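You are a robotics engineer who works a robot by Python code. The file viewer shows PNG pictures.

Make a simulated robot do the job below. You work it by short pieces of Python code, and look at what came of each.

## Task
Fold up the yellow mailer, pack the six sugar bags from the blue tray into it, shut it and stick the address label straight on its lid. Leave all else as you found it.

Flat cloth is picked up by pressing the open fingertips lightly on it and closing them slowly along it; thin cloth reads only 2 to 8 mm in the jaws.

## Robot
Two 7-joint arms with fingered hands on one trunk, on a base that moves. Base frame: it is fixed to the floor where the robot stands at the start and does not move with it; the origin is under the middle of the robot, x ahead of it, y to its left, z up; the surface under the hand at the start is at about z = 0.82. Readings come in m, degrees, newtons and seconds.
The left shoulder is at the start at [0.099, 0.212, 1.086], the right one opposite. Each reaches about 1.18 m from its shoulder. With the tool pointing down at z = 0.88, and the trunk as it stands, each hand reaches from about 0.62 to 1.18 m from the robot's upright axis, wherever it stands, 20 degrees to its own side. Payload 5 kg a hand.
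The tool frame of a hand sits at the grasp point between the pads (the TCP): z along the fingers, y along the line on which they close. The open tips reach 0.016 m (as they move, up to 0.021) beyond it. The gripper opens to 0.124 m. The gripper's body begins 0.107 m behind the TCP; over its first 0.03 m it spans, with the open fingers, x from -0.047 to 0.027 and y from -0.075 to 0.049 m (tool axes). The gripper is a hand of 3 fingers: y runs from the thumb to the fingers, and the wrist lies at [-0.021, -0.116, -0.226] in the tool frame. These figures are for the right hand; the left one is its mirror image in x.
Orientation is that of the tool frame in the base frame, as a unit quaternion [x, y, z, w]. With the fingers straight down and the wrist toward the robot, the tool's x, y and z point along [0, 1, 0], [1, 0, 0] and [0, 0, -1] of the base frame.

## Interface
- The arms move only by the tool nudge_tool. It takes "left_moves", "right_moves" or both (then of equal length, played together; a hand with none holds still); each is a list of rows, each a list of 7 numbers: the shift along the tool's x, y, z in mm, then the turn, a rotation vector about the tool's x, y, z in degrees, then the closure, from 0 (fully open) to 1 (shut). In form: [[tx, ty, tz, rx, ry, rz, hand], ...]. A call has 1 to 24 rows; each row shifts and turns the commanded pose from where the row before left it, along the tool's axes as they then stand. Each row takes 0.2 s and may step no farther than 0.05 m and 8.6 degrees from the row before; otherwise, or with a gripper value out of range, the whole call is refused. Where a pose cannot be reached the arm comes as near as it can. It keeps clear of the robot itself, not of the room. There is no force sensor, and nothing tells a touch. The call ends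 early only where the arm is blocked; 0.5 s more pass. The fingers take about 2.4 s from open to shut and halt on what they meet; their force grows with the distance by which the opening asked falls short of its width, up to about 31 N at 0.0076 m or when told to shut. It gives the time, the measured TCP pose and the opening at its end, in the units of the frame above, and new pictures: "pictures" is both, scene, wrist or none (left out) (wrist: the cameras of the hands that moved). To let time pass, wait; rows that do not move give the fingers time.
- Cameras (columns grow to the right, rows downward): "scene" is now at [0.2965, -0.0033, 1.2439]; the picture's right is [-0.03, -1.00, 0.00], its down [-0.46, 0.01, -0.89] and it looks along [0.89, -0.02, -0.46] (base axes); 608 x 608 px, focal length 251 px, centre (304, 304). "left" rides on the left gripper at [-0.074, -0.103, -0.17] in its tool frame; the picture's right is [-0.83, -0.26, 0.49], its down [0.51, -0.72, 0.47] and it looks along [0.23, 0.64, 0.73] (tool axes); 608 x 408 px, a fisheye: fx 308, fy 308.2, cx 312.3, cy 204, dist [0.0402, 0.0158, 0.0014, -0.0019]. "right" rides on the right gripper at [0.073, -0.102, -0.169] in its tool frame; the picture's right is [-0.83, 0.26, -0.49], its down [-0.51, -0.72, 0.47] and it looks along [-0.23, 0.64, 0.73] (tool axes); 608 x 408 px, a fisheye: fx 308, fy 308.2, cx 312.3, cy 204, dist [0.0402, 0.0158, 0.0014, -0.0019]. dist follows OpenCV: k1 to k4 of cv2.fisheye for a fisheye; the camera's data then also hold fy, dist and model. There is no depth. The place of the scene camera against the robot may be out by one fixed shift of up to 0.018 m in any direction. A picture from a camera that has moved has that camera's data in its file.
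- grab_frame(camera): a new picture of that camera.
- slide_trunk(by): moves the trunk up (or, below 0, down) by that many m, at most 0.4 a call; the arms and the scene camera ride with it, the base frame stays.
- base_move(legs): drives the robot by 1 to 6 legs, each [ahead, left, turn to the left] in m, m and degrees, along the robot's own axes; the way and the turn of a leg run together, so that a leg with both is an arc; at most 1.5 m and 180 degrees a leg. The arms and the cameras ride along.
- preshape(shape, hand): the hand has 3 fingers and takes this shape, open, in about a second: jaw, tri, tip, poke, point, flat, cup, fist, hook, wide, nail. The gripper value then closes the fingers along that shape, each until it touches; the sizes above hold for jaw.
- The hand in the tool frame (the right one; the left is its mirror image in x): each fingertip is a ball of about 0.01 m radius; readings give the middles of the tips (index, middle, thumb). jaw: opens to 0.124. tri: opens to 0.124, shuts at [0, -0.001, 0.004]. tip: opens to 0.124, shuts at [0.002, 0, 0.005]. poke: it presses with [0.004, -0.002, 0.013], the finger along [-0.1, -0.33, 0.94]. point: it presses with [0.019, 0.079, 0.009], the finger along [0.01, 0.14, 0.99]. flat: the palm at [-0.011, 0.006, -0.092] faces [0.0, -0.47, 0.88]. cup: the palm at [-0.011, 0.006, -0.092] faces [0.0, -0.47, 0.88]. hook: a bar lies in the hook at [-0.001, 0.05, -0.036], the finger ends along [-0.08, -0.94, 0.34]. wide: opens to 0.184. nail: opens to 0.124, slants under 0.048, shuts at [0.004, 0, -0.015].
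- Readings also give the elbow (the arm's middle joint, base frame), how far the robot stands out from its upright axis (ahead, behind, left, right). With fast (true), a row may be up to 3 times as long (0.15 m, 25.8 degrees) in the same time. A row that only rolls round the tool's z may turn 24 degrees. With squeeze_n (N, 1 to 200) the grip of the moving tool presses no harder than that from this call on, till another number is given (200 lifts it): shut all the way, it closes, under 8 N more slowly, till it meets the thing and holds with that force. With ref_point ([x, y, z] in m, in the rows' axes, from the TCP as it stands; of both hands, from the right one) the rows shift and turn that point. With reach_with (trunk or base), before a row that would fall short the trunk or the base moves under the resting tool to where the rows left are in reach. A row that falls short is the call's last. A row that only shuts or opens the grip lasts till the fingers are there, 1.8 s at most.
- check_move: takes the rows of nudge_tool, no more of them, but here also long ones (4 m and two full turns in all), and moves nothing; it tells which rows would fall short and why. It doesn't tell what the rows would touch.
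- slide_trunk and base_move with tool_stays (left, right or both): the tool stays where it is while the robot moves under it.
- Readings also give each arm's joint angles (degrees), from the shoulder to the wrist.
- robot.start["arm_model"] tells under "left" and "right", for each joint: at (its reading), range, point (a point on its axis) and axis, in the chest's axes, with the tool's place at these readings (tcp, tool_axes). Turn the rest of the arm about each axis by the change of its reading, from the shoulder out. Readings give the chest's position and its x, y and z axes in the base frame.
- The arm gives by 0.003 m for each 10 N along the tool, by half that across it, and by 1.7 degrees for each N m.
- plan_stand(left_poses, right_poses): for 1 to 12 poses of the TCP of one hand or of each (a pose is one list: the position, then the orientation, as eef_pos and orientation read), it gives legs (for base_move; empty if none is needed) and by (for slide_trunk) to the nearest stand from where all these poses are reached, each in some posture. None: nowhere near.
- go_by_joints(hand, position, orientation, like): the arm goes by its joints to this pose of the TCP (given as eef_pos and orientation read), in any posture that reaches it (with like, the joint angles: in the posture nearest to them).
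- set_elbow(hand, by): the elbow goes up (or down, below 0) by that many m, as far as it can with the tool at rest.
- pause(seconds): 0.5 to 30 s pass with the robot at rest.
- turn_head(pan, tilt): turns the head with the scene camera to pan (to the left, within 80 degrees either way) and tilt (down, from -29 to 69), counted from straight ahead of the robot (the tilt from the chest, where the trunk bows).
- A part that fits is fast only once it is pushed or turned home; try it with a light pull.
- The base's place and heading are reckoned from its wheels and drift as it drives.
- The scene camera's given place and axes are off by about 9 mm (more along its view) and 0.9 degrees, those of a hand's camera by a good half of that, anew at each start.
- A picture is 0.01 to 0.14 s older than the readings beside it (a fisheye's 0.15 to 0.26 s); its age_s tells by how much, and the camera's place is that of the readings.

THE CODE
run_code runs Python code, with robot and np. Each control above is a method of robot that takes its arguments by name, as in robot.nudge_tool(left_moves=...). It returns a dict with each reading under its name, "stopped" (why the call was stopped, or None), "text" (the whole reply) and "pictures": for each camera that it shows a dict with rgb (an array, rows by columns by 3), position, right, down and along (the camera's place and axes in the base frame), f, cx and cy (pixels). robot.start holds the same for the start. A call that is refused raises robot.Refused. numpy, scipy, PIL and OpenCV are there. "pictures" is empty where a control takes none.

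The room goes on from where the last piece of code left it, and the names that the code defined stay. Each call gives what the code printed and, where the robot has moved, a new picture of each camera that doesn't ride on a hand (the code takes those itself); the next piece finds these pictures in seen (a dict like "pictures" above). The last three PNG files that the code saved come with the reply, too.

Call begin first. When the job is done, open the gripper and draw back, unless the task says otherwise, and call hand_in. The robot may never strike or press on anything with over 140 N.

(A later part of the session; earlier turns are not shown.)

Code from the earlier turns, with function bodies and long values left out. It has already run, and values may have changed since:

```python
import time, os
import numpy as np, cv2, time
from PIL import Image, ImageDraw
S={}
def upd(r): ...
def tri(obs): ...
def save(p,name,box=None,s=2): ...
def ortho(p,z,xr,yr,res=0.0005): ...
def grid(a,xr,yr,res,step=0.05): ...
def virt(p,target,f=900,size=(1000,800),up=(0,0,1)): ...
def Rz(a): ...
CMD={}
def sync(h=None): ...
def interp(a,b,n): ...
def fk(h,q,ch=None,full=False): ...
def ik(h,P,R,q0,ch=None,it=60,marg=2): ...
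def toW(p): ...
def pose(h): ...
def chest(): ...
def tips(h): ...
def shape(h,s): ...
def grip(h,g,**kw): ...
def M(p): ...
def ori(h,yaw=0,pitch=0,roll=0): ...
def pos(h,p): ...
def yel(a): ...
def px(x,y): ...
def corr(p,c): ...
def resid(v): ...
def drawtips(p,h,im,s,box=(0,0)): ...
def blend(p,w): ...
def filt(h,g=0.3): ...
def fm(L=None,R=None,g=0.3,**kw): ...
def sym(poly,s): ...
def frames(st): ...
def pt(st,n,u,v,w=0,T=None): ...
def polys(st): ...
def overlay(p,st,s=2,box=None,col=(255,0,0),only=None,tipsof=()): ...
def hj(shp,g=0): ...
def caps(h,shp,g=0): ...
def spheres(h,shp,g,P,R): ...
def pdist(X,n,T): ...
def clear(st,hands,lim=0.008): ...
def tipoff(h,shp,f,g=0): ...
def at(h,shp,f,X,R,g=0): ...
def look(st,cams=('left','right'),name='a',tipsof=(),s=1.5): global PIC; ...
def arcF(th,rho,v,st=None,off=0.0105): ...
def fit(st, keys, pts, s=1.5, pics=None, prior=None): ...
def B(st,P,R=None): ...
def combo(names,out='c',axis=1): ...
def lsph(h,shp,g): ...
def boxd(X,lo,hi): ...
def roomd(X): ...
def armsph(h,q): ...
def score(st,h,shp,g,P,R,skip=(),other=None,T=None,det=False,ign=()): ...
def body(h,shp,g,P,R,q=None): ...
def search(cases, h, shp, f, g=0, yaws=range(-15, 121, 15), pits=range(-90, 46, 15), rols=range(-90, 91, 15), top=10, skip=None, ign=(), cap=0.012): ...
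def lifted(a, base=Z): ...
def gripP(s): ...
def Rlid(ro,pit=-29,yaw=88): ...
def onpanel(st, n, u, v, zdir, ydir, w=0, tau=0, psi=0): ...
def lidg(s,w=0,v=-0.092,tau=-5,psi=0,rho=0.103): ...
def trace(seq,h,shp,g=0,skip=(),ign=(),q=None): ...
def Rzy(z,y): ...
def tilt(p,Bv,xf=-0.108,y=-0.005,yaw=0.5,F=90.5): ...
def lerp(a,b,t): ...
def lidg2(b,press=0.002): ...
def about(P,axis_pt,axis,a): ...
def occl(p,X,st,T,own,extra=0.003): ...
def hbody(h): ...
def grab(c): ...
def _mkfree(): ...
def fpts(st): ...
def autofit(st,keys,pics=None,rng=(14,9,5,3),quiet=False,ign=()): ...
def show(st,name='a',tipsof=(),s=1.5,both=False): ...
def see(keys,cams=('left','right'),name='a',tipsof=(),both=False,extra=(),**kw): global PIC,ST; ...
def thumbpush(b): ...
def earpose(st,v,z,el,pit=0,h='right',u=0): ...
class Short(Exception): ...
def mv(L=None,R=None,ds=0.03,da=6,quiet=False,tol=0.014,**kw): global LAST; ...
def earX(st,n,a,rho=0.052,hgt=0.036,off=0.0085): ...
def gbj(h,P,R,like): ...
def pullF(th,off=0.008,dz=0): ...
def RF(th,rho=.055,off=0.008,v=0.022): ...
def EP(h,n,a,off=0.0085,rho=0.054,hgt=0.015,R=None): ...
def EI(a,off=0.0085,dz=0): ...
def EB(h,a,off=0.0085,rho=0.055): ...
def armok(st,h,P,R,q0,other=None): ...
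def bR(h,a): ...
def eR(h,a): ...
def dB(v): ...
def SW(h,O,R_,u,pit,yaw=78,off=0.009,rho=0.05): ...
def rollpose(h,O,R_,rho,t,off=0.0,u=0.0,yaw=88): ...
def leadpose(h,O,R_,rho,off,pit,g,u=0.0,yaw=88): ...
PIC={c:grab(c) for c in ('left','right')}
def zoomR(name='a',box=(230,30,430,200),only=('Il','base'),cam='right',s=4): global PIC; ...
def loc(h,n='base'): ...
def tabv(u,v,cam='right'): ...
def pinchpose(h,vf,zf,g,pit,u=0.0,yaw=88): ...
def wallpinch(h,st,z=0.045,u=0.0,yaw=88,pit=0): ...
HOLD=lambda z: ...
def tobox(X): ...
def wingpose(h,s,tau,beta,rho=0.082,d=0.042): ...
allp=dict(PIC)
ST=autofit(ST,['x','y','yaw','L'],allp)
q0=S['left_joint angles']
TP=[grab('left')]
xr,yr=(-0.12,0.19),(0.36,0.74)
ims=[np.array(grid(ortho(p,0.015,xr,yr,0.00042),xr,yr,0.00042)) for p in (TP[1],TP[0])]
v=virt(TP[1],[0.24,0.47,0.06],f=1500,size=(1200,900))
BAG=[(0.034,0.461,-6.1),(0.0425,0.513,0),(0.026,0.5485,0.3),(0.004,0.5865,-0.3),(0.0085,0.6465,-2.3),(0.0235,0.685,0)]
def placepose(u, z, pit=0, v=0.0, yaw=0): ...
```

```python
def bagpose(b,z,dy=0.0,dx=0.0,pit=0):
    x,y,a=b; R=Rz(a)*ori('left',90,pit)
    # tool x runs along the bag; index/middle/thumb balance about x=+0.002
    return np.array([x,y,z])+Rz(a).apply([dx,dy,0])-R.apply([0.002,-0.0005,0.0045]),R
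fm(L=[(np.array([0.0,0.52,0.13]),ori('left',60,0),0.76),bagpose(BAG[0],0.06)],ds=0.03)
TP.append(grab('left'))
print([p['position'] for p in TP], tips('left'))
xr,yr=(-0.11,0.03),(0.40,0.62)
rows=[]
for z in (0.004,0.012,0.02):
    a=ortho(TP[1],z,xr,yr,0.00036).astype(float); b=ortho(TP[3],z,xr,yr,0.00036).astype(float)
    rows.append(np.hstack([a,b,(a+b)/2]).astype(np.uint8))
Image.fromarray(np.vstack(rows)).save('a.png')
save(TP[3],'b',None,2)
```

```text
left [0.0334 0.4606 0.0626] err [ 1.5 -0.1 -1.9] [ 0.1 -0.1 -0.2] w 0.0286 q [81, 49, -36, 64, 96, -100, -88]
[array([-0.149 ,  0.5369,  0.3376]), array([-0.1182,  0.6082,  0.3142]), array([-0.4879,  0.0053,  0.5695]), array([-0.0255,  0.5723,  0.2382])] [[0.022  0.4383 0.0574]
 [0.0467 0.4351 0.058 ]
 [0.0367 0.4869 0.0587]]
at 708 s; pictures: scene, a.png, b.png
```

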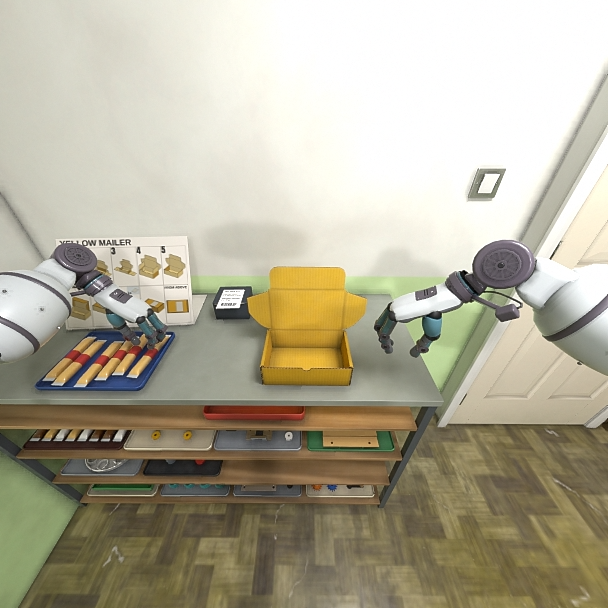

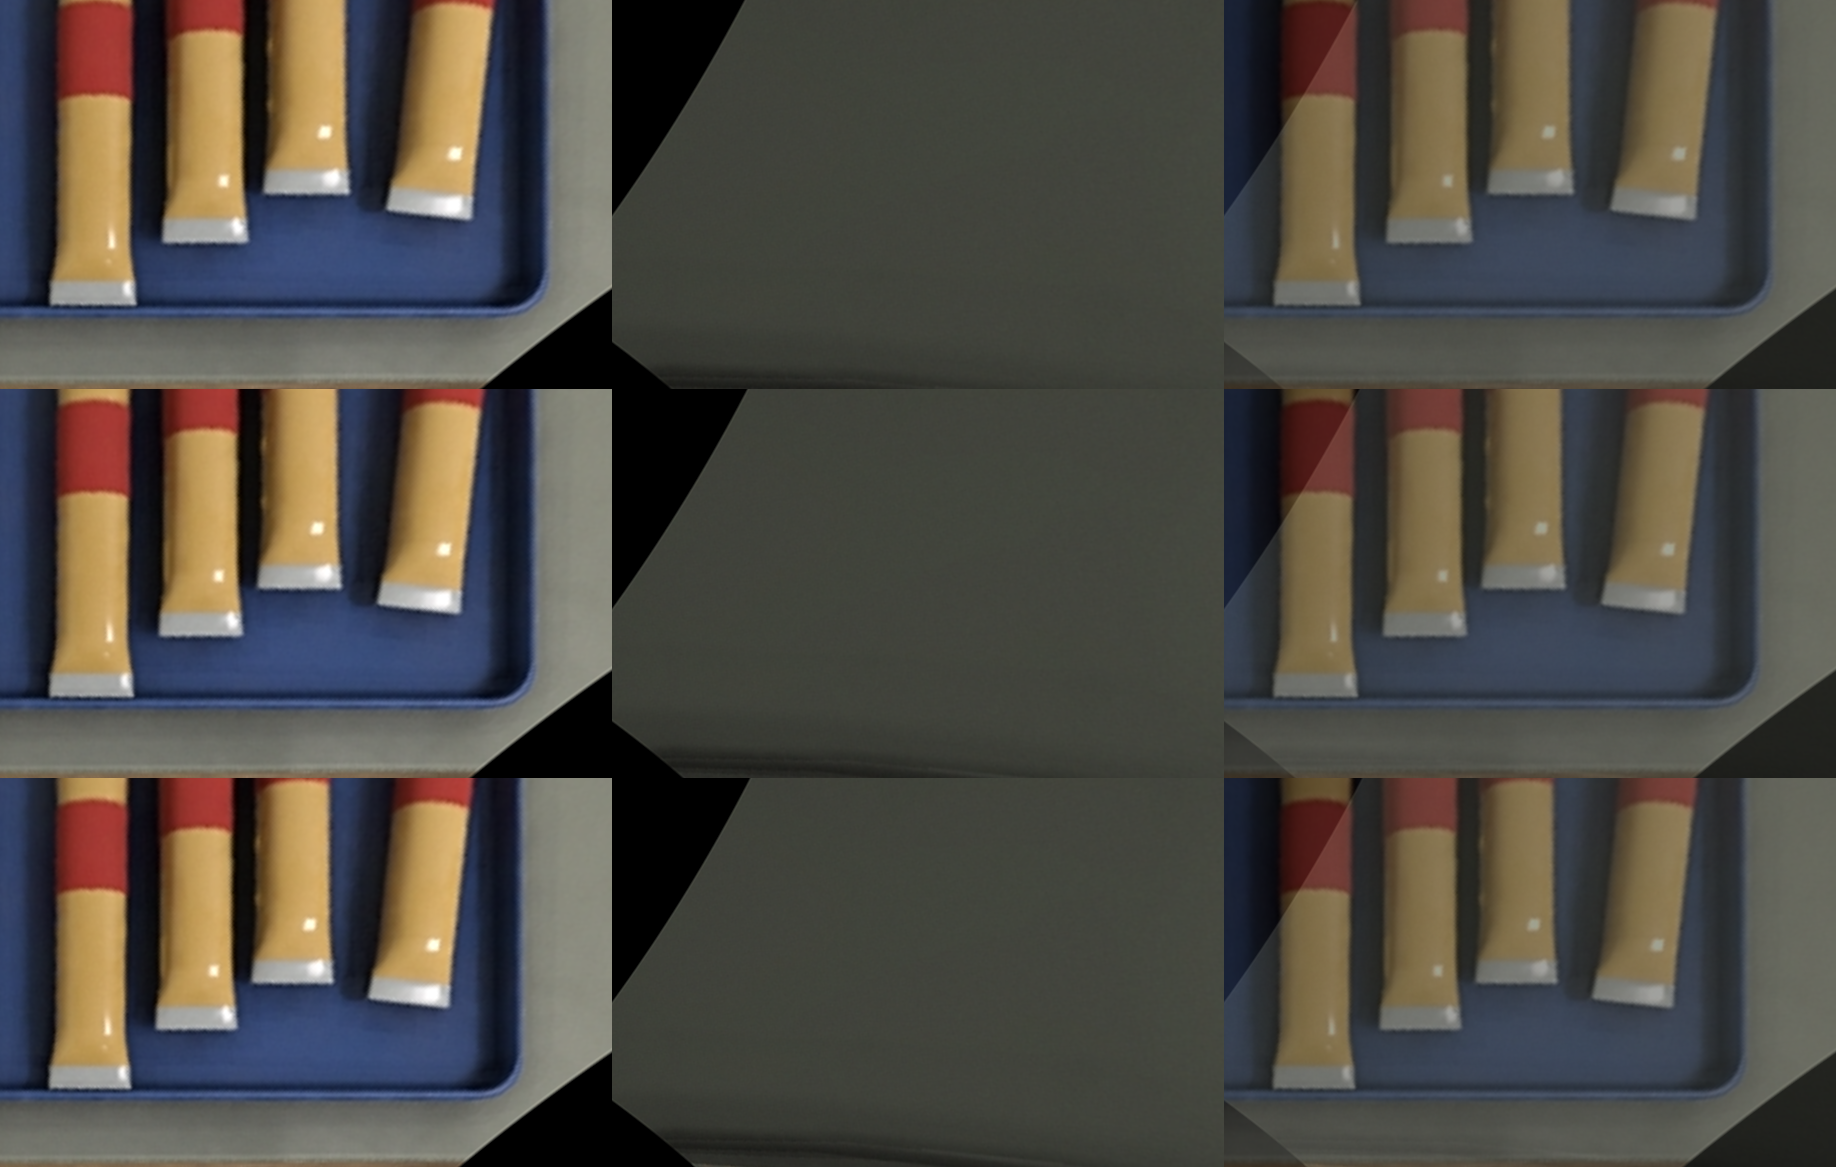

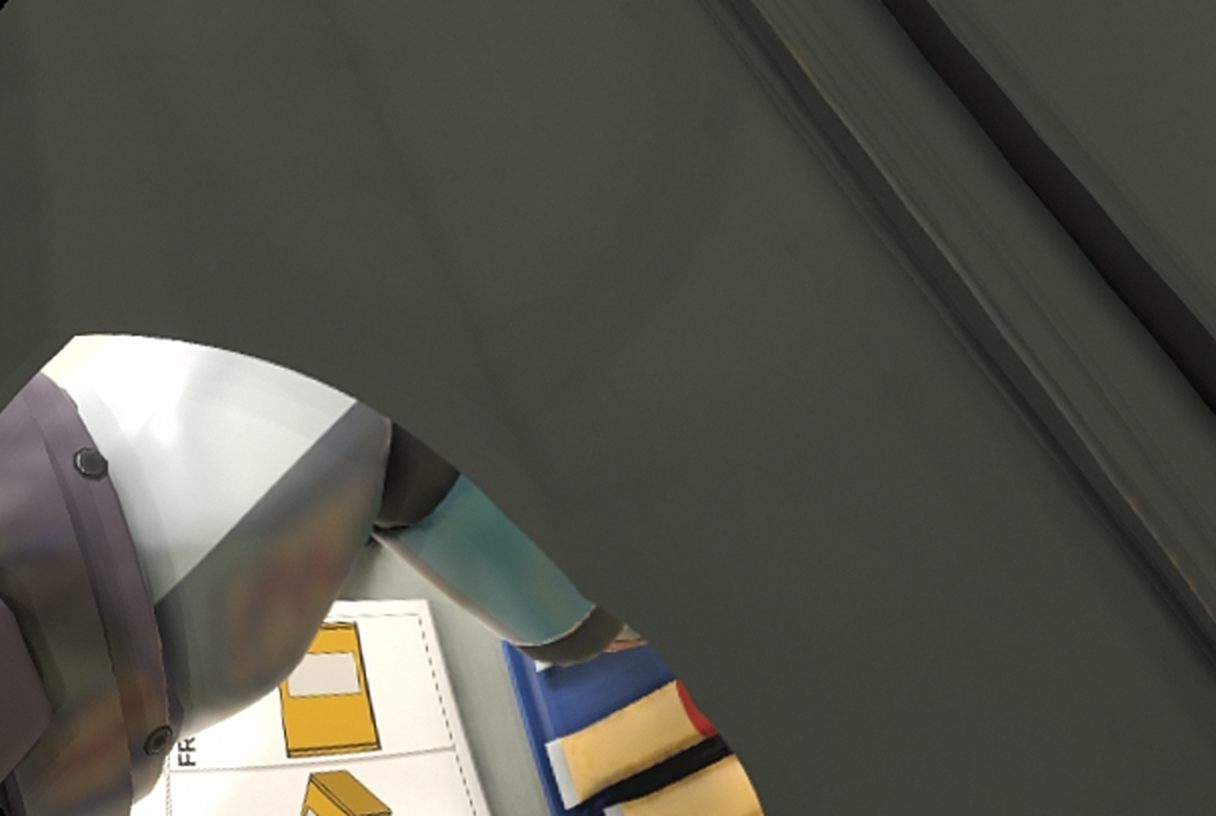

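```python
def camclear(h,q,ch=None):
    P,Rt,pts,axs=fk(h,q,ch,True); c=P+Rt@np.array([-0.074 if h=='left' else 0.074,-0.103,-0.17]); e,w=pts[3],pts[5]
    a=(e-w)/np.linalg.norm(e-w); t=(c-w)@a; return t,np.linalg.norm(c-w-t*a)
print('now',camclear('left',S['left_joint angles']),'earlier ok',camclear('left',[81,32,-47,83,90,-90,-64]),camclear('left',[86,33,-46,85,93,-93,-60]))
fm(L=[(np.array([0.0,0.46,0.13]),ori('left',50,0),0.76)],ds=0.03)
print(S['stands out'],S['trunk travel left (down, up)'],toW(S['left_elbow']),chest())
cp,cR=chest()
for sh in ((0,0,0),(0,0,0.12),(0.08,0,0.12),(0,0.2,0.0),(0,0.2,0.12),(0.06,0.25,0.12)):
    ch=(cp+sh,cR); out=[]
    for b in (BAG[0],BAG[3],BAG[5]):
        q,er=ik('left',*bagpose(b,0.014),[75,45,-40,90,90,-80,-60],ch); el=fk('left',q,ch,True)[2][3]
        out.append((np.round(camclear('left',q,ch),3).tolist(),q[[3,5,6]].round().tolist(),'elb y %.2f'%el[1],er<1e-3))
    q,er=ik('left',*placepose(0,0.013),[67,21,-47,107,15,-94,50],ch)
    print(sh,out,'place',q.round(),er<1e-3)
```

```text
now (np.float64(0.1024141568651585), np.float64(0.043001381344295875)) earlier ok (np.float64(0.09727800084041123), np.float64(0.05358586118128621)) (np.float64(0.09890876929714816), np.float64(0.05050894672017374))
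left [-0.0011  0.4595  0.1309] err [-1.1 -0.5  0.9] [0.3 0.3 0.1] w 0.0286 q [68, 64, -28, 91, 91, -75, -36]
[0.797, 0.261, 0.72, 0.702] [-0.426, 0.138] [-0.4841  0.6352  0.2555] (array([-0.6789,  0.0027,  0.4186]), array([[ 0.8844,  0.015 ,  0.4665],
       [-0.0132,  0.9999, -0.0071],
       [-0.4666,  0.0001,  0.8845]]))
(0, 0, 0) [([0.098, 0.052], [62.0, -96.0, -91.0], 'elb y 0.56', np.True_), ([0.095, 0.058], [53.0, -98.0, -98.0], 'elb y 0.59', np.True_), ([0.074, 0.083], [15.0, -105.0, -121.0], 'elb y 0.53', np.False_)] place [ 67.  21. -47. 107.  15. -94.  50.] True
(0, 0, 0.12) [([0.087, 0.069], [53.0, -90.0, -100.0], 'elb y 0.53', np.True_), ([0.082, 0.075], [42.0, -92.0, -108.0], 'elb y 0.55', np.True_), ([0.059, 0.094], [8.0, -97.0, -129.0], 'elb y 0.51', np.False_)] place [ 61.  21. -50. 100.  10. -82.  52.] True
(0.08, 0, 0.12) [([0.088, 0.068], [71.0, -86.0, -94.0], 'elb y 0.59', np.True_), ([0.084, 0.073], [62.0, -87.0, -102.0], 'elb y 0.61', np.True_), ([0.074, 0.083], [34.0, -96.0, -118.0], 'elb y 0.58', np.True_)] place [ 55.  24. -52. 111.   7. -86.  56.] True
(0, 0.2, 0.0) [([0.097, 0.055], [78.0, -88.0, -71.0], 'elb y 0.71', np.True_), ([0.096, 0.055], [78.0, -88.0, -75.0], 'elb y 0.77', np.True_), ([0.098, 0.052], [64.0, -93.0, -87.0], 'elb y 0.77', np.True_)] place [ 73.   1. -55.  92.   7. -96.  56.] True
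(0, 0.2, 0.12) [([0.089, 0.067], [70.0, -82.0, -80.0], 'elb y 0.69', np.True_), ([0.088, 0.068], [70.0, -82.0, -84.0], 'elb y 0.75', np.True_), ([0.087, 0.069], [55.0, -87.0, -96.0], 'elb y 0.75', np.True_)] place [ 67.   1. -58.  84.   2. -84.  58.] True
(0.06, 0.25, 0.12) [([0.085, 0.071], [84.0, -78.0, -71.0], 'elb y 0.76', np.True_), ([0.083, 0.073], [86.0, -76.0, -75.0], 'elb y 0.82', np.True_), ([0.087, 0.069], [74.0, -81.0, -86.0], 'elb y 0.83', np.True_)] place [ 65.  -2. -62.  87.  -1. -89.  63.] True
at 710 s; pictures: scene
```

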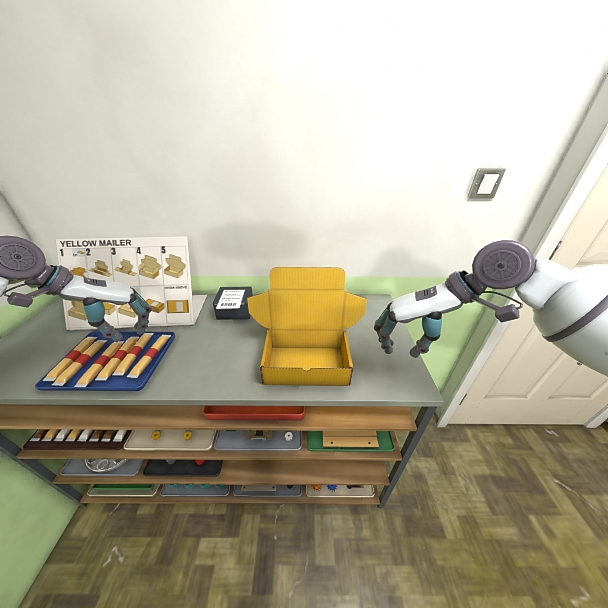

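```python
fm(L=[(np.array([-0.08,0.22,0.15]),ori('left',65,0))],R=[(np.array([-0.08,-0.24,0.15]),ori('right',70,0))],ds=0.03)
see(['x','y','yaw','L'],('left','right'),'a',extra=('scene',))
STREF=dict(ST)
fm(R=[(np.array([-0.12,-0.40,0.12]),ori('right',60,0))],ds=0.03)
upd(robot.slide_trunk(by=0.12)); sync(); print(chest(),pose('left')[0],pose('right')[0],S['robot x, y, heading'])
```

```text
left [-0.0789  0.2197  0.1508] err [ 1.1 -0.3  0.8] [ 0.1 -0.1 -0.3] w 0.0286 q [72, 56, -35, 114, 86, -77, -21]
right [-0.0823 -0.2396  0.1501] err [-2.3  0.4  0.1] [ 0.1 -0.3  0.1] w 0.0347 q [83, 61, -51, 111, 95, -70, -29]
{'x': 0.002, 'y': -0.0029, 'yaw': -0.2, 'L': -2.4} n 734 med px 0.50 weak: []
right [-0.1204 -0.4008  0.1214] err [-0.4 -0.8  1.4] [-0.  -0.1  0.1] w 0.0347 q [72, 79, -47, 109, 105, -61, -40]
(array([-0.7341,  0.0027,  0.5445]), array([[ 0.9813,  0.0149,  0.1921],
       [-0.0146,  0.9998, -0.0028],
       [-0.1921,  0.    ,  0.9814]])) [-0.08    0.2204  0.268 ] [-0.1193 -0.402   0.2392] [0.0766, -0.1527, 8.1]
at 717 s; pictures: scene, a.png
```

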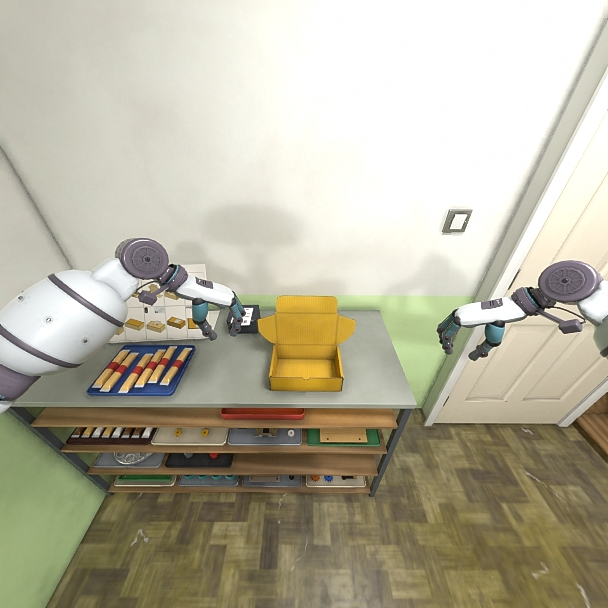

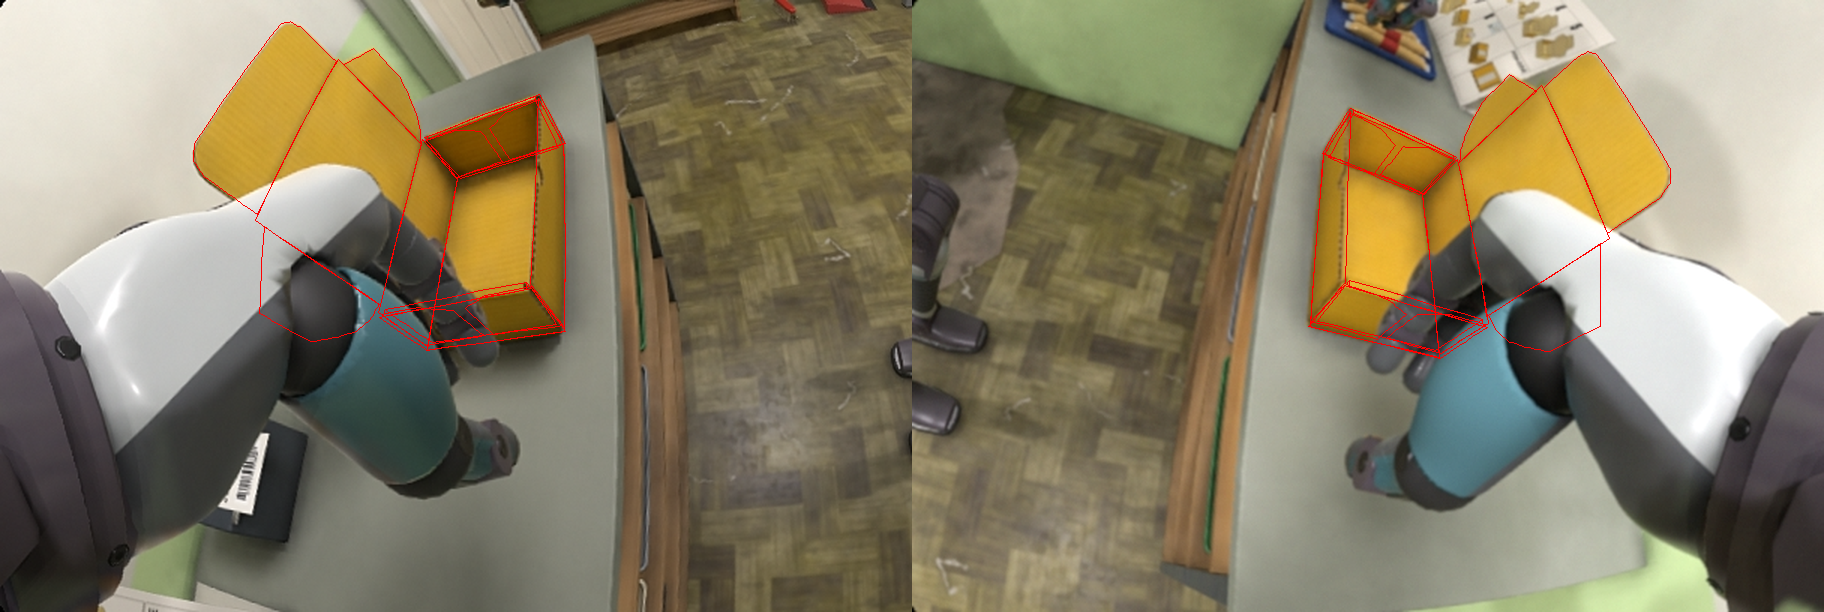

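```python
print(toW([0.0766,-0.1527,0]), S['stands out'])
cp,cR=chest()
for sh in ((0.08,0.15,0),(0.12,0.15,0),(0.12,0.2,0),(0.16,0.15,0)):
    ch=(cp+sh,cR); out=[]
    for b in (BAG[0],BAG[3],BAG[5]):
        q,er=ik('left',*bagpose(b,0.014),[65,45,-40,90,90,-80,-60],ch); el=fk('left',q,ch,True)[2][3]
        out.append((np.round(camclear('left',q,ch),3).tolist(),q[[3,5,6]].round().tolist(),'elb y %.2f'%el[1],bool(er<1e-3)))
    q,er=ik('left',*placepose(0,0.013),[50,21,-47,107,15,-94,50],ch)
    print(sh,out,'place',q.round(),er<1e-3)
```

```text
[-0.7362  0.0025 -0.8225] [0.71, 0.26, 0.661, 0.732]
(0.08, 0.15, 0) [([0.087, 0.069], [72.0, -81.0, -83.0], 'elb y 0.67', True), ([0.086, 0.071], [70.0, -81.0, -88.0], 'elb y 0.72', True), ([0.084, 0.072], [53.0, -88.0, -101.0], 'elb y 0.71', True)] place [ 46.   7. -58.  92.   2. -85.  58.] True
(0.12, 0.15, 0) [([0.086, 0.071], [80.0, -79.0, -80.0], 'elb y 0.70', True), ([0.083, 0.073], [78.0, -78.0, -86.0], 'elb y 0.75', True), ([0.084, 0.072], [62.0, -85.0, -98.0], 'elb y 0.74', True)] place [ 44.   9. -59.  98.   0. -88.  60.] True
(0.12, 0.2, 0) [([0.085, 0.072], [83.0, -77.0, -76.0], 'elb y 0.73', True), ([0.082, 0.074], [82.0, -76.0, -81.0], 'elb y 0.79', True), ([0.085, 0.072], [69.0, -82.0, -92.0], 'elb y 0.79', True)] place [ 45.   3. -61.  93.  -1. -89.  62.] True
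(0.16, 0.15, 0) [([0.083, 0.073], [87.0, -77.0, -78.0], 'elb y 0.72', True), ([0.08, 0.077], [84.0, -75.0, -85.0], 'elb y 0.77', True), ([0.083, 0.074], [70.0, -82.0, -96.0], 'elb y 0.77', True)] place [ 41.  10. -61. 103.  -1. -91.  62.] True
at 717 s; pictures: none, as the robot has not moved
```

```python
upd(robot.base_move(legs=[[0.12,0.15,0]])); sync(); print(chest()[0],pose('left')[0],pose('right')[0],S['robot x, y, heading'])
fm(L=[(np.array([-0.08,0.22,0.15]),ori('left',65,0))],R=[(np.array([-0.08,-0.24,0.15]),ori('right',70,0))],ds=0.03)
see(['x','y','yaw','L'],('left','right'),'a',extra=('scene',))
print(STREF['x'],STREF['y'],STREF['yaw'])
t=autofit(ST,['x','y','z','yaw','L'])
```

```text
[-0.6145  0.152   0.5443] [0.0414 0.3687 0.2706] [ 0.0016 -0.2506  0.2407] [0.1746, 0.0175, 8.1]
left [-0.0786  0.2216  0.15  ] err [1.4 1.6 0. ] [-0.1 -0.2 -0.2] w 0.0286 q [44, 44, -44, 122, 63, -71, -8]
right [-0.0824 -0.2398  0.1487] err [-2.4  0.2 -1.3] [-0.3 -0.2 -0. ] w 0.0347 q [33, 72, -30, 108, 100, -63, -52]
{'x': 0.0013, 'y': -0.0023, 'yaw': 0.1, 'L': -2.2} n 726 med px 0.52 weak: []
0.002 -0.0029 -0.2
{'x': 0.0012, 'y': -0.0019, 'z': -0.001, 'yaw': 0.1, 'L': -2.1} n 451 med px 0.88 weak: []
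at 721 s; pictures: scene, a.png
```

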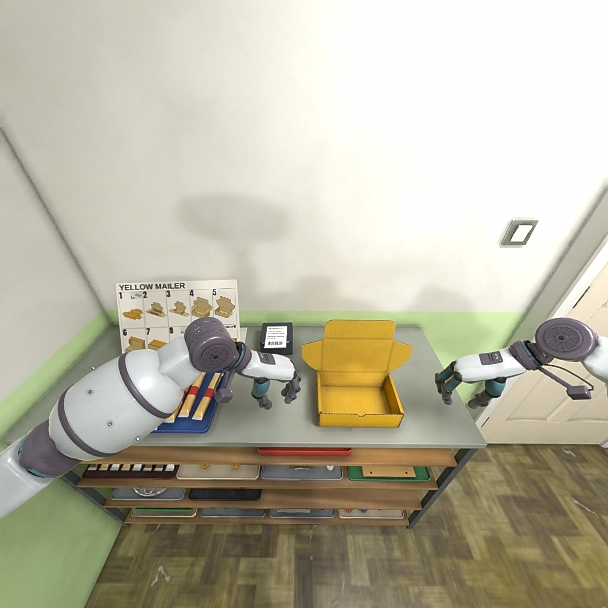

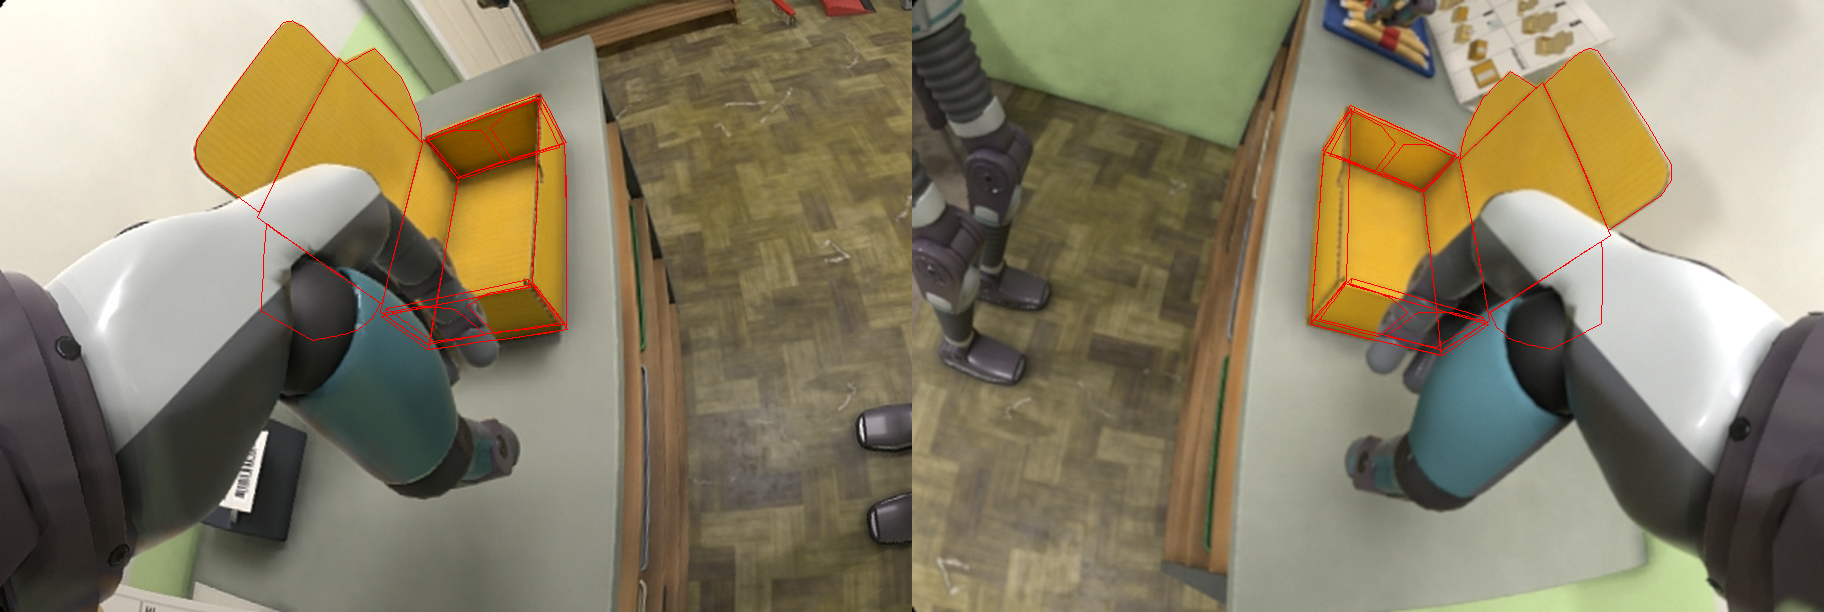

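```python
fm(L=[(np.array([0.0,0.42,0.13]),ori('left',75,0),0.76),bagpose(BAG[0],0.06)],ds=0.03)
TP[3]=grab('left')
print(toW(S['left_elbow']),camclear('left',S['left_joint angles']), tips('left'))
xr,yr=(-0.11,0.03),(0.40,0.62)
rows=[]
for z in (0.004,0.012,0.02):
    a=ortho(TP[1],z,xr,yr,0.00036).astype(float); b=ortho(TP[3],z,xr,yr,0.00036).astype(float)
    rows.append(np.hstack([a,b,(a+b)/2]).astype(np.uint8))
Image.fromarray(np.vstack(rows)).save('a.png')
save(TP[3],'b',None,2)
```

```text
left [0.0321 0.4603 0.0639] err [ 0.1 -0.4 -0.6] [-0.1 -0.1 -0.3] w 0.0286 q [49, 48, -40, 84, 94, -83, -77]
[-0.3552  0.7037  0.2911] (np.float64(0.09100500937188408), np.float64(0.06368048576718244)) [[0.0206 0.438  0.0588]
 [0.0453 0.4348 0.0594]
 [0.0354 0.4866 0.0598]]
at 724 s; pictures: scene, a.png, b.png
```

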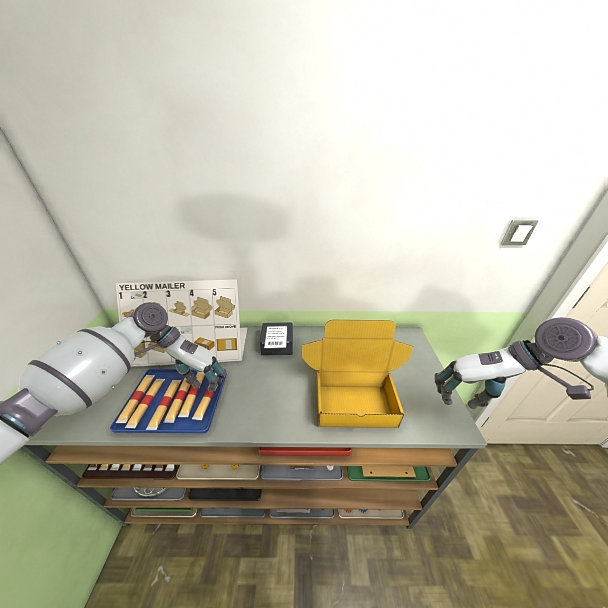

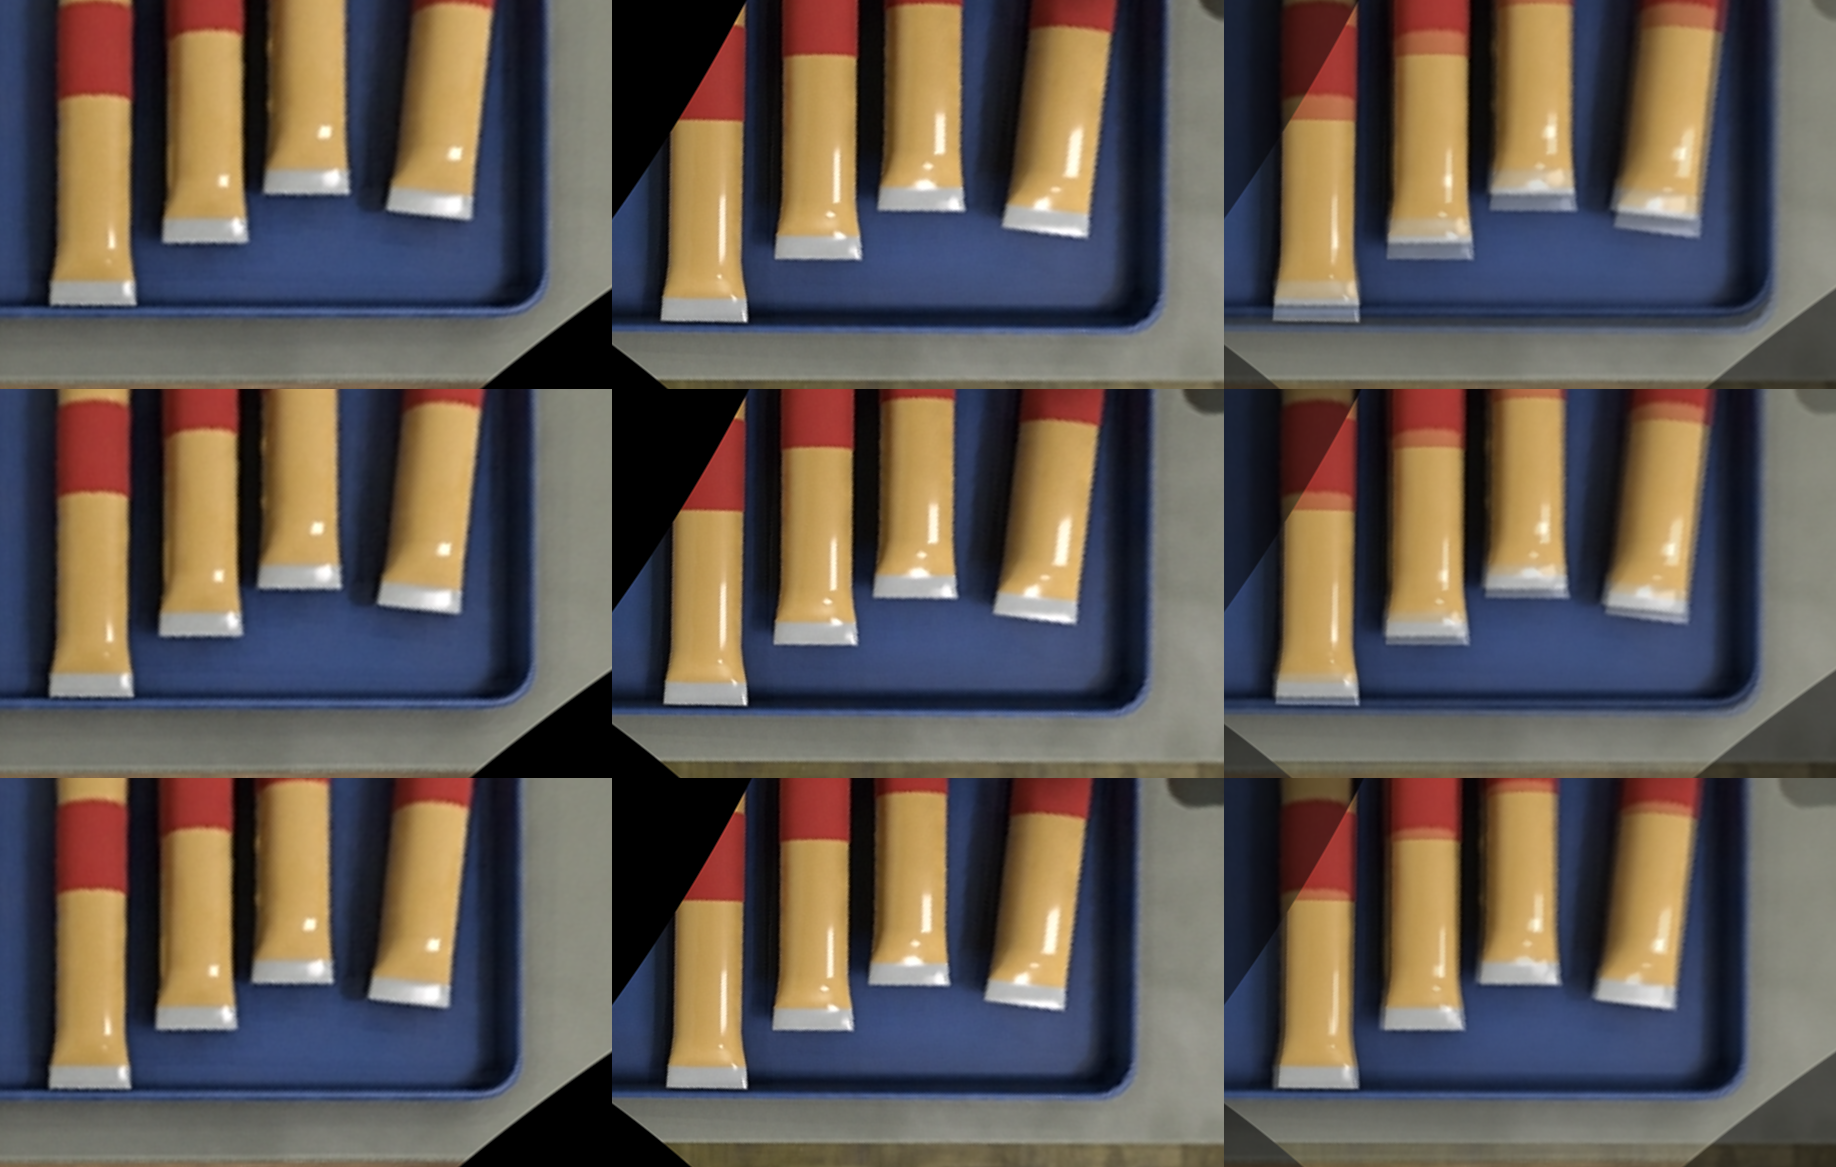

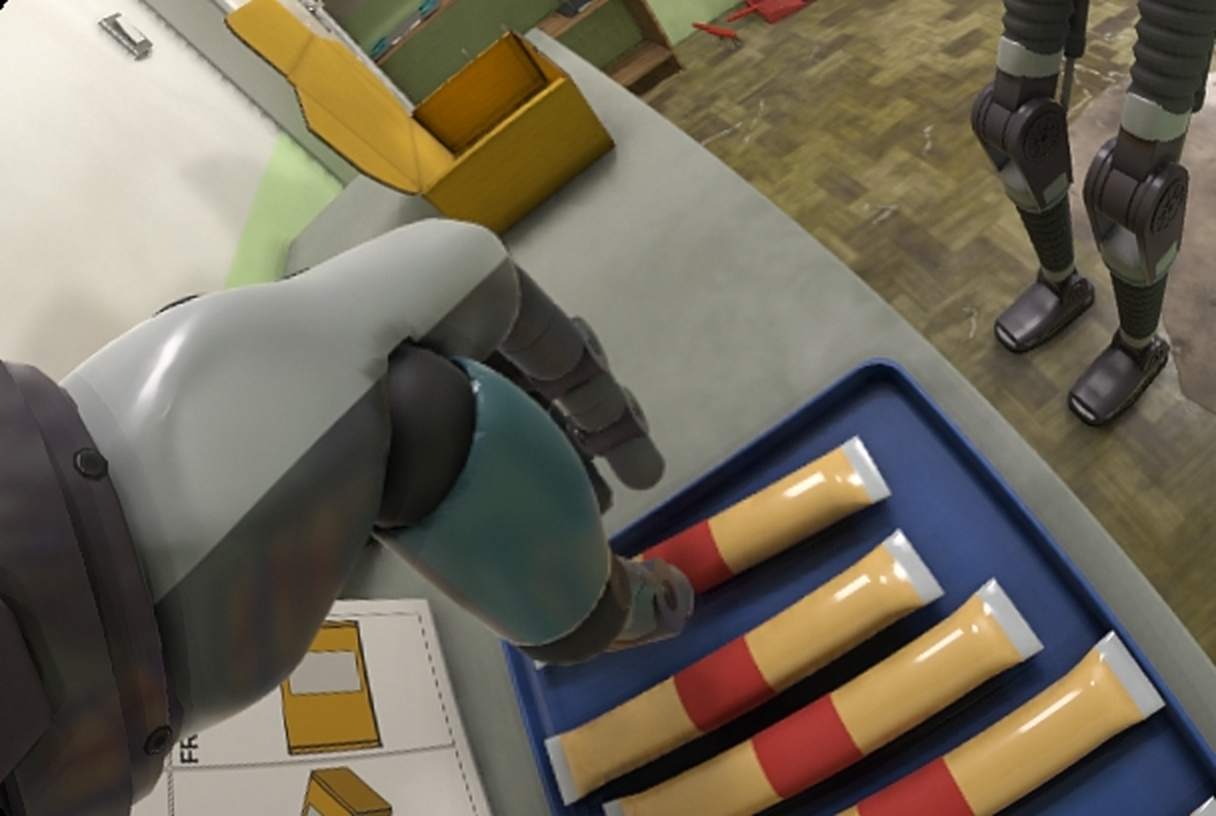

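```python
b=BAG[0]
mv(L=[bagpose(b,0.034,0.004)+(0.785,)],ds=0.008)
mv(L=[bagpose(b,0.025,0.0075),bagpose(b,0.0185,0.008)],ds=0.002)
print(tips('left'))
p0=grab('left')
grip('left',1,squeeze_n=10); print(S['left_width'],tips('left'))
p1=grab('left')
Image.fromarray(np.hstack([np.array(save(p,'t',(200,150,608,408),2.2)) for p in (p0,p1)])).save('a.png'); os.remove('t.png')
```

```text
left [0.0314 0.4651 0.0385] err [-1.   0.4  0. ] [-0.4 -0.1 -0.2] w 0.0258 q [48, 48, -40, 82, 93, -82, -80]
left [0.0325 0.469  0.0226] err [-0.3  0.4 -0.4] [-0.3  0.  -0.2] w 0.026 q [47, 47, -40, 80, 93, -81, -81]
[[0.0218 0.4471 0.0176]
 [0.0452 0.4448 0.0179]
 [0.0356 0.4938 0.0181]]
0.0196 [[0.0211 0.4495 0.0177]
 [0.046  0.4468 0.0179]
 [0.0351 0.4892 0.0187]]
at 729 s; pictures: scene, a.png
```

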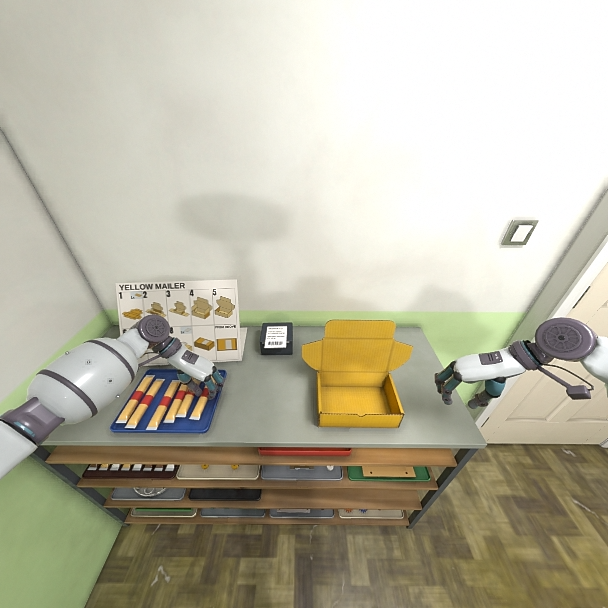

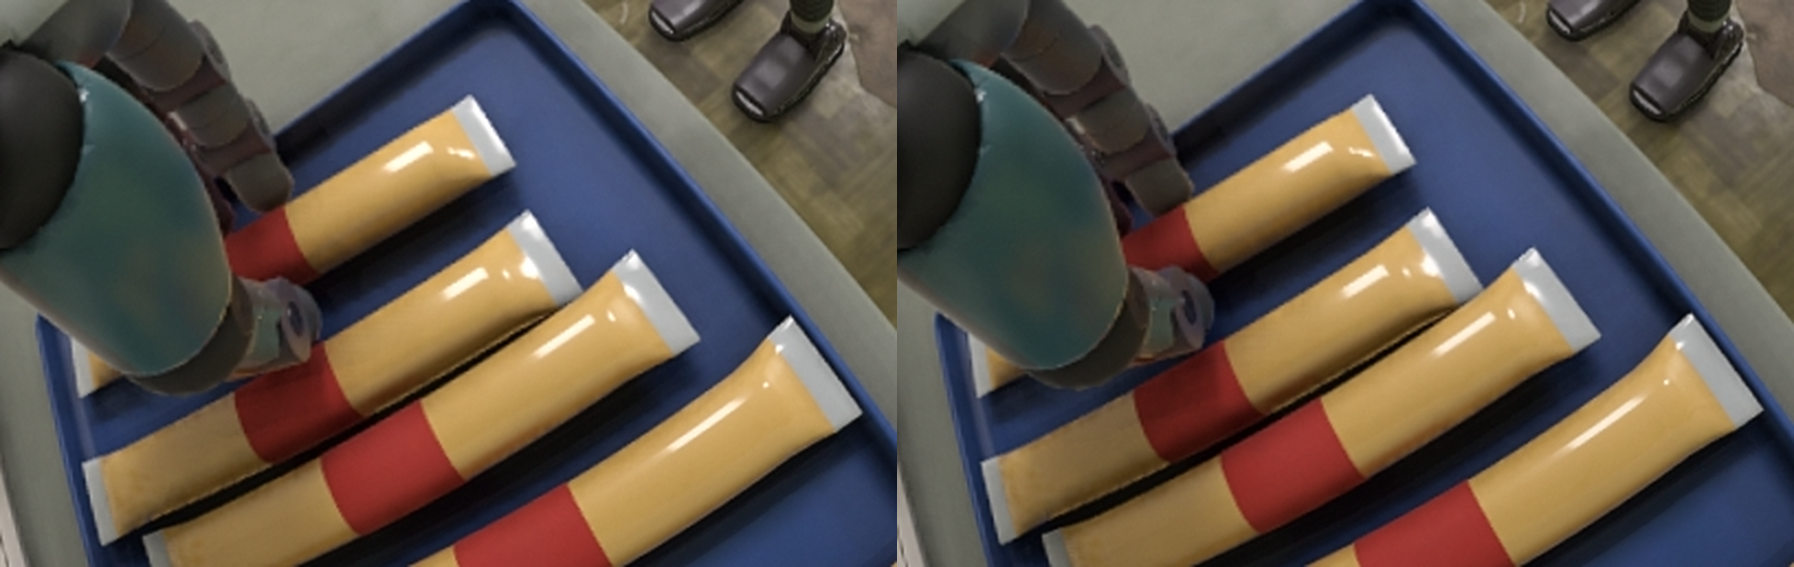

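```python
P,R=CMD['left']
mv(L=[(P+[0,0,0.015],R,1)],ds=0.005)
mv(L=[(P+[0,0,0.06],R,1)],ds=0.012)
print(S['left_width'])
p0=grab('left'); p1=grab('right')
v=virt(p1,pose('left')[0],f=2200,size=(900,612))
Image.fromarray(np.hstack([np.array(save(p0,'t',None,1.5)),v['rgb']])).save('a.png'); os.remove('t.png')
```

```text
left [0.033  0.4692 0.0373] err [ 0.1  0.5 -0.7] [-0.2 -0.1 -0.2] w 0.0189 q [48, 48, -40, 81, 93, -82, -80]
left [0.0311 0.4683 0.0815] err [-1.7 -0.4 -1.5] [ 0.1  0.5 -0.2] w 0.0189 q [50, 49, -40, 84, 95, -84, -76]
0.0189
at 731 s; pictures: scene, a.png
```

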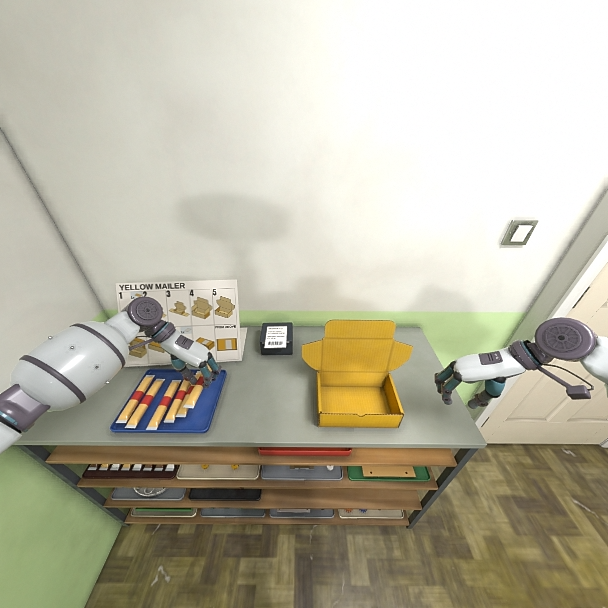

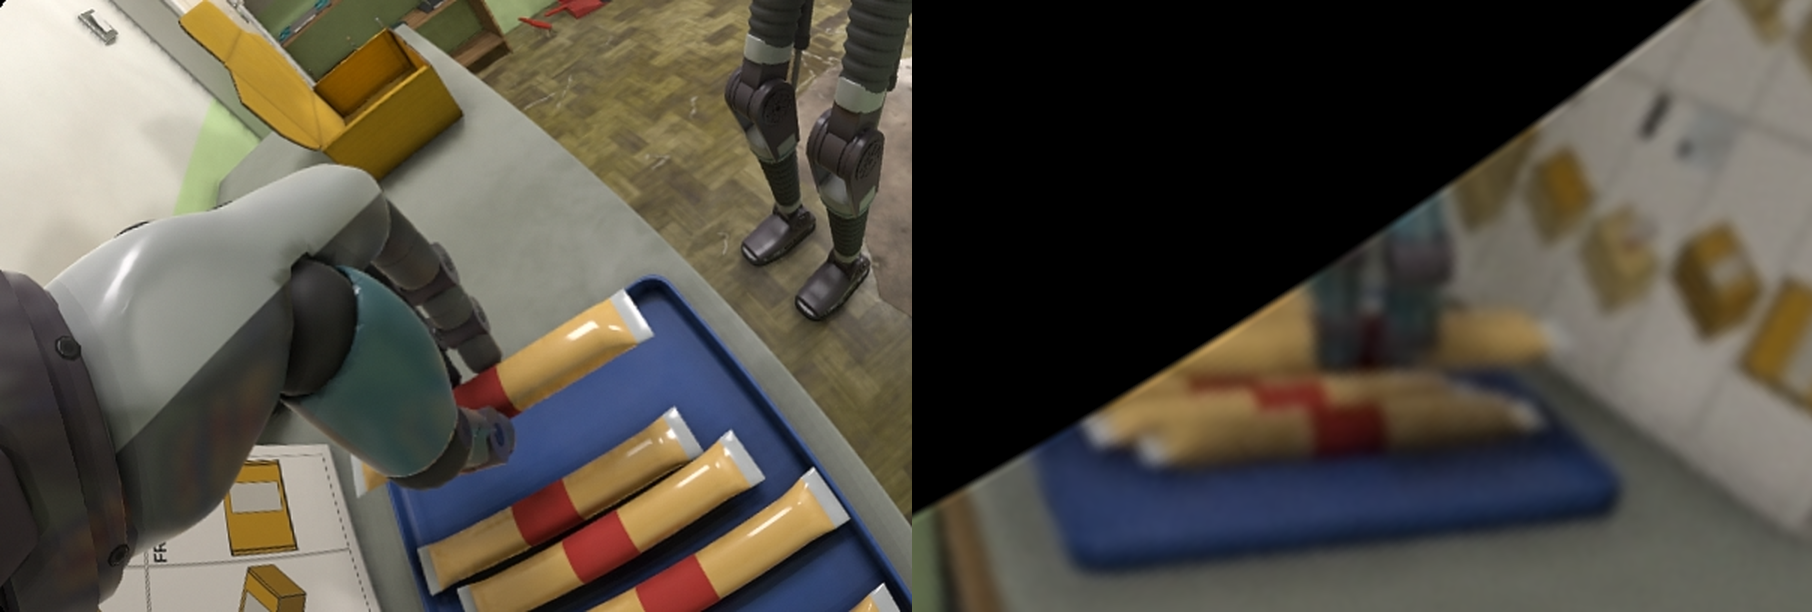

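```python
def carry(u=-0.012,pit=0):
    P,R=CMD['left']
    way=[(np.array([P[0]-0.02,P[1]-0.03,0.12]),R),(np.array([-0.04,0.27,0.13]),ori('left',45,0)),(np.array([-0.035,0.12,0.125]),ori('left',10,0)),placepose(u,0.115,pit)]
    fm(L=[w+(1,) for w in way],ds=0.025,da=5)
for u,z,pit in ((0.016,0.017,-10),(0.022,0.019,-16),(0.027,0.02,-20),(-0.018,0.015,6),(-0.022,0.03,6),(-0.026,0.03,10)):
    print(u,z,pit,[clear(ST,{'left':('jaw',g,*placepose(u,z,pit))},0.009) for g in (0.84,0.76)])
carry(-0.005,-16)
print(S['left_width'],toW(S['left_elbow']))
see(['x','y','yaw'],('left','right'),'a',extra=('scene',))
```

```text
0.016 0.017 -10 [['l.t3-base 2', 'l.m1-B 5', 'l.m1-L 6', 'l.t3-table 4'], ['l.t3-base 1', 'l.m1-B 2', 'l.m1-L 2', 'l.t3-table 3']]
0.022 0.019 -16 [['l.t3-base 2', 'l.m1-B 5', 'l.m1-L 5', 'l.t3-table 4'], ['l.t3-base 0', 'l.m1-B 3', 'l.m1-L 2', 'l.t3-table 2']]
0.027 0.02 -20 [['l.t3-base 1', 'l.m1-B 5', 'l.m1-L 5', 'l.t3-table 3'], ['l.t3-base -1', 'l.m2-B 3', 'l.m1-L 2', 'l.t3-table 1']]
-0.018 0.015 6 [['l.i3-base 1', 'l.t1-F 1', 'l.i3-table 3'], ['l.i3-base 1', 'l.t1-F -0', 'l.i3-table 3']]
-0.022 0.03 6 [['l.t2-F 3'], ['l.t2-F -2']]
-0.026 0.03 10 [['l.t2-F 2'], ['l.t2-F -3']]
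left [-0.0059 -0.0026  0.1173] err [-1.  -0.3 -2. ] [-0.   0.3  0.1] w 0.0191 q [43, 9, -60, 110, -14, -92, 60]
0.0191 [-0.3233  0.4045  0.1441]
{'x': 0.0, 'y': -0.0039, 'yaw': -0.9} n 528 med px 0.61 weak: []
at 738 s; pictures: scene, a.png
```

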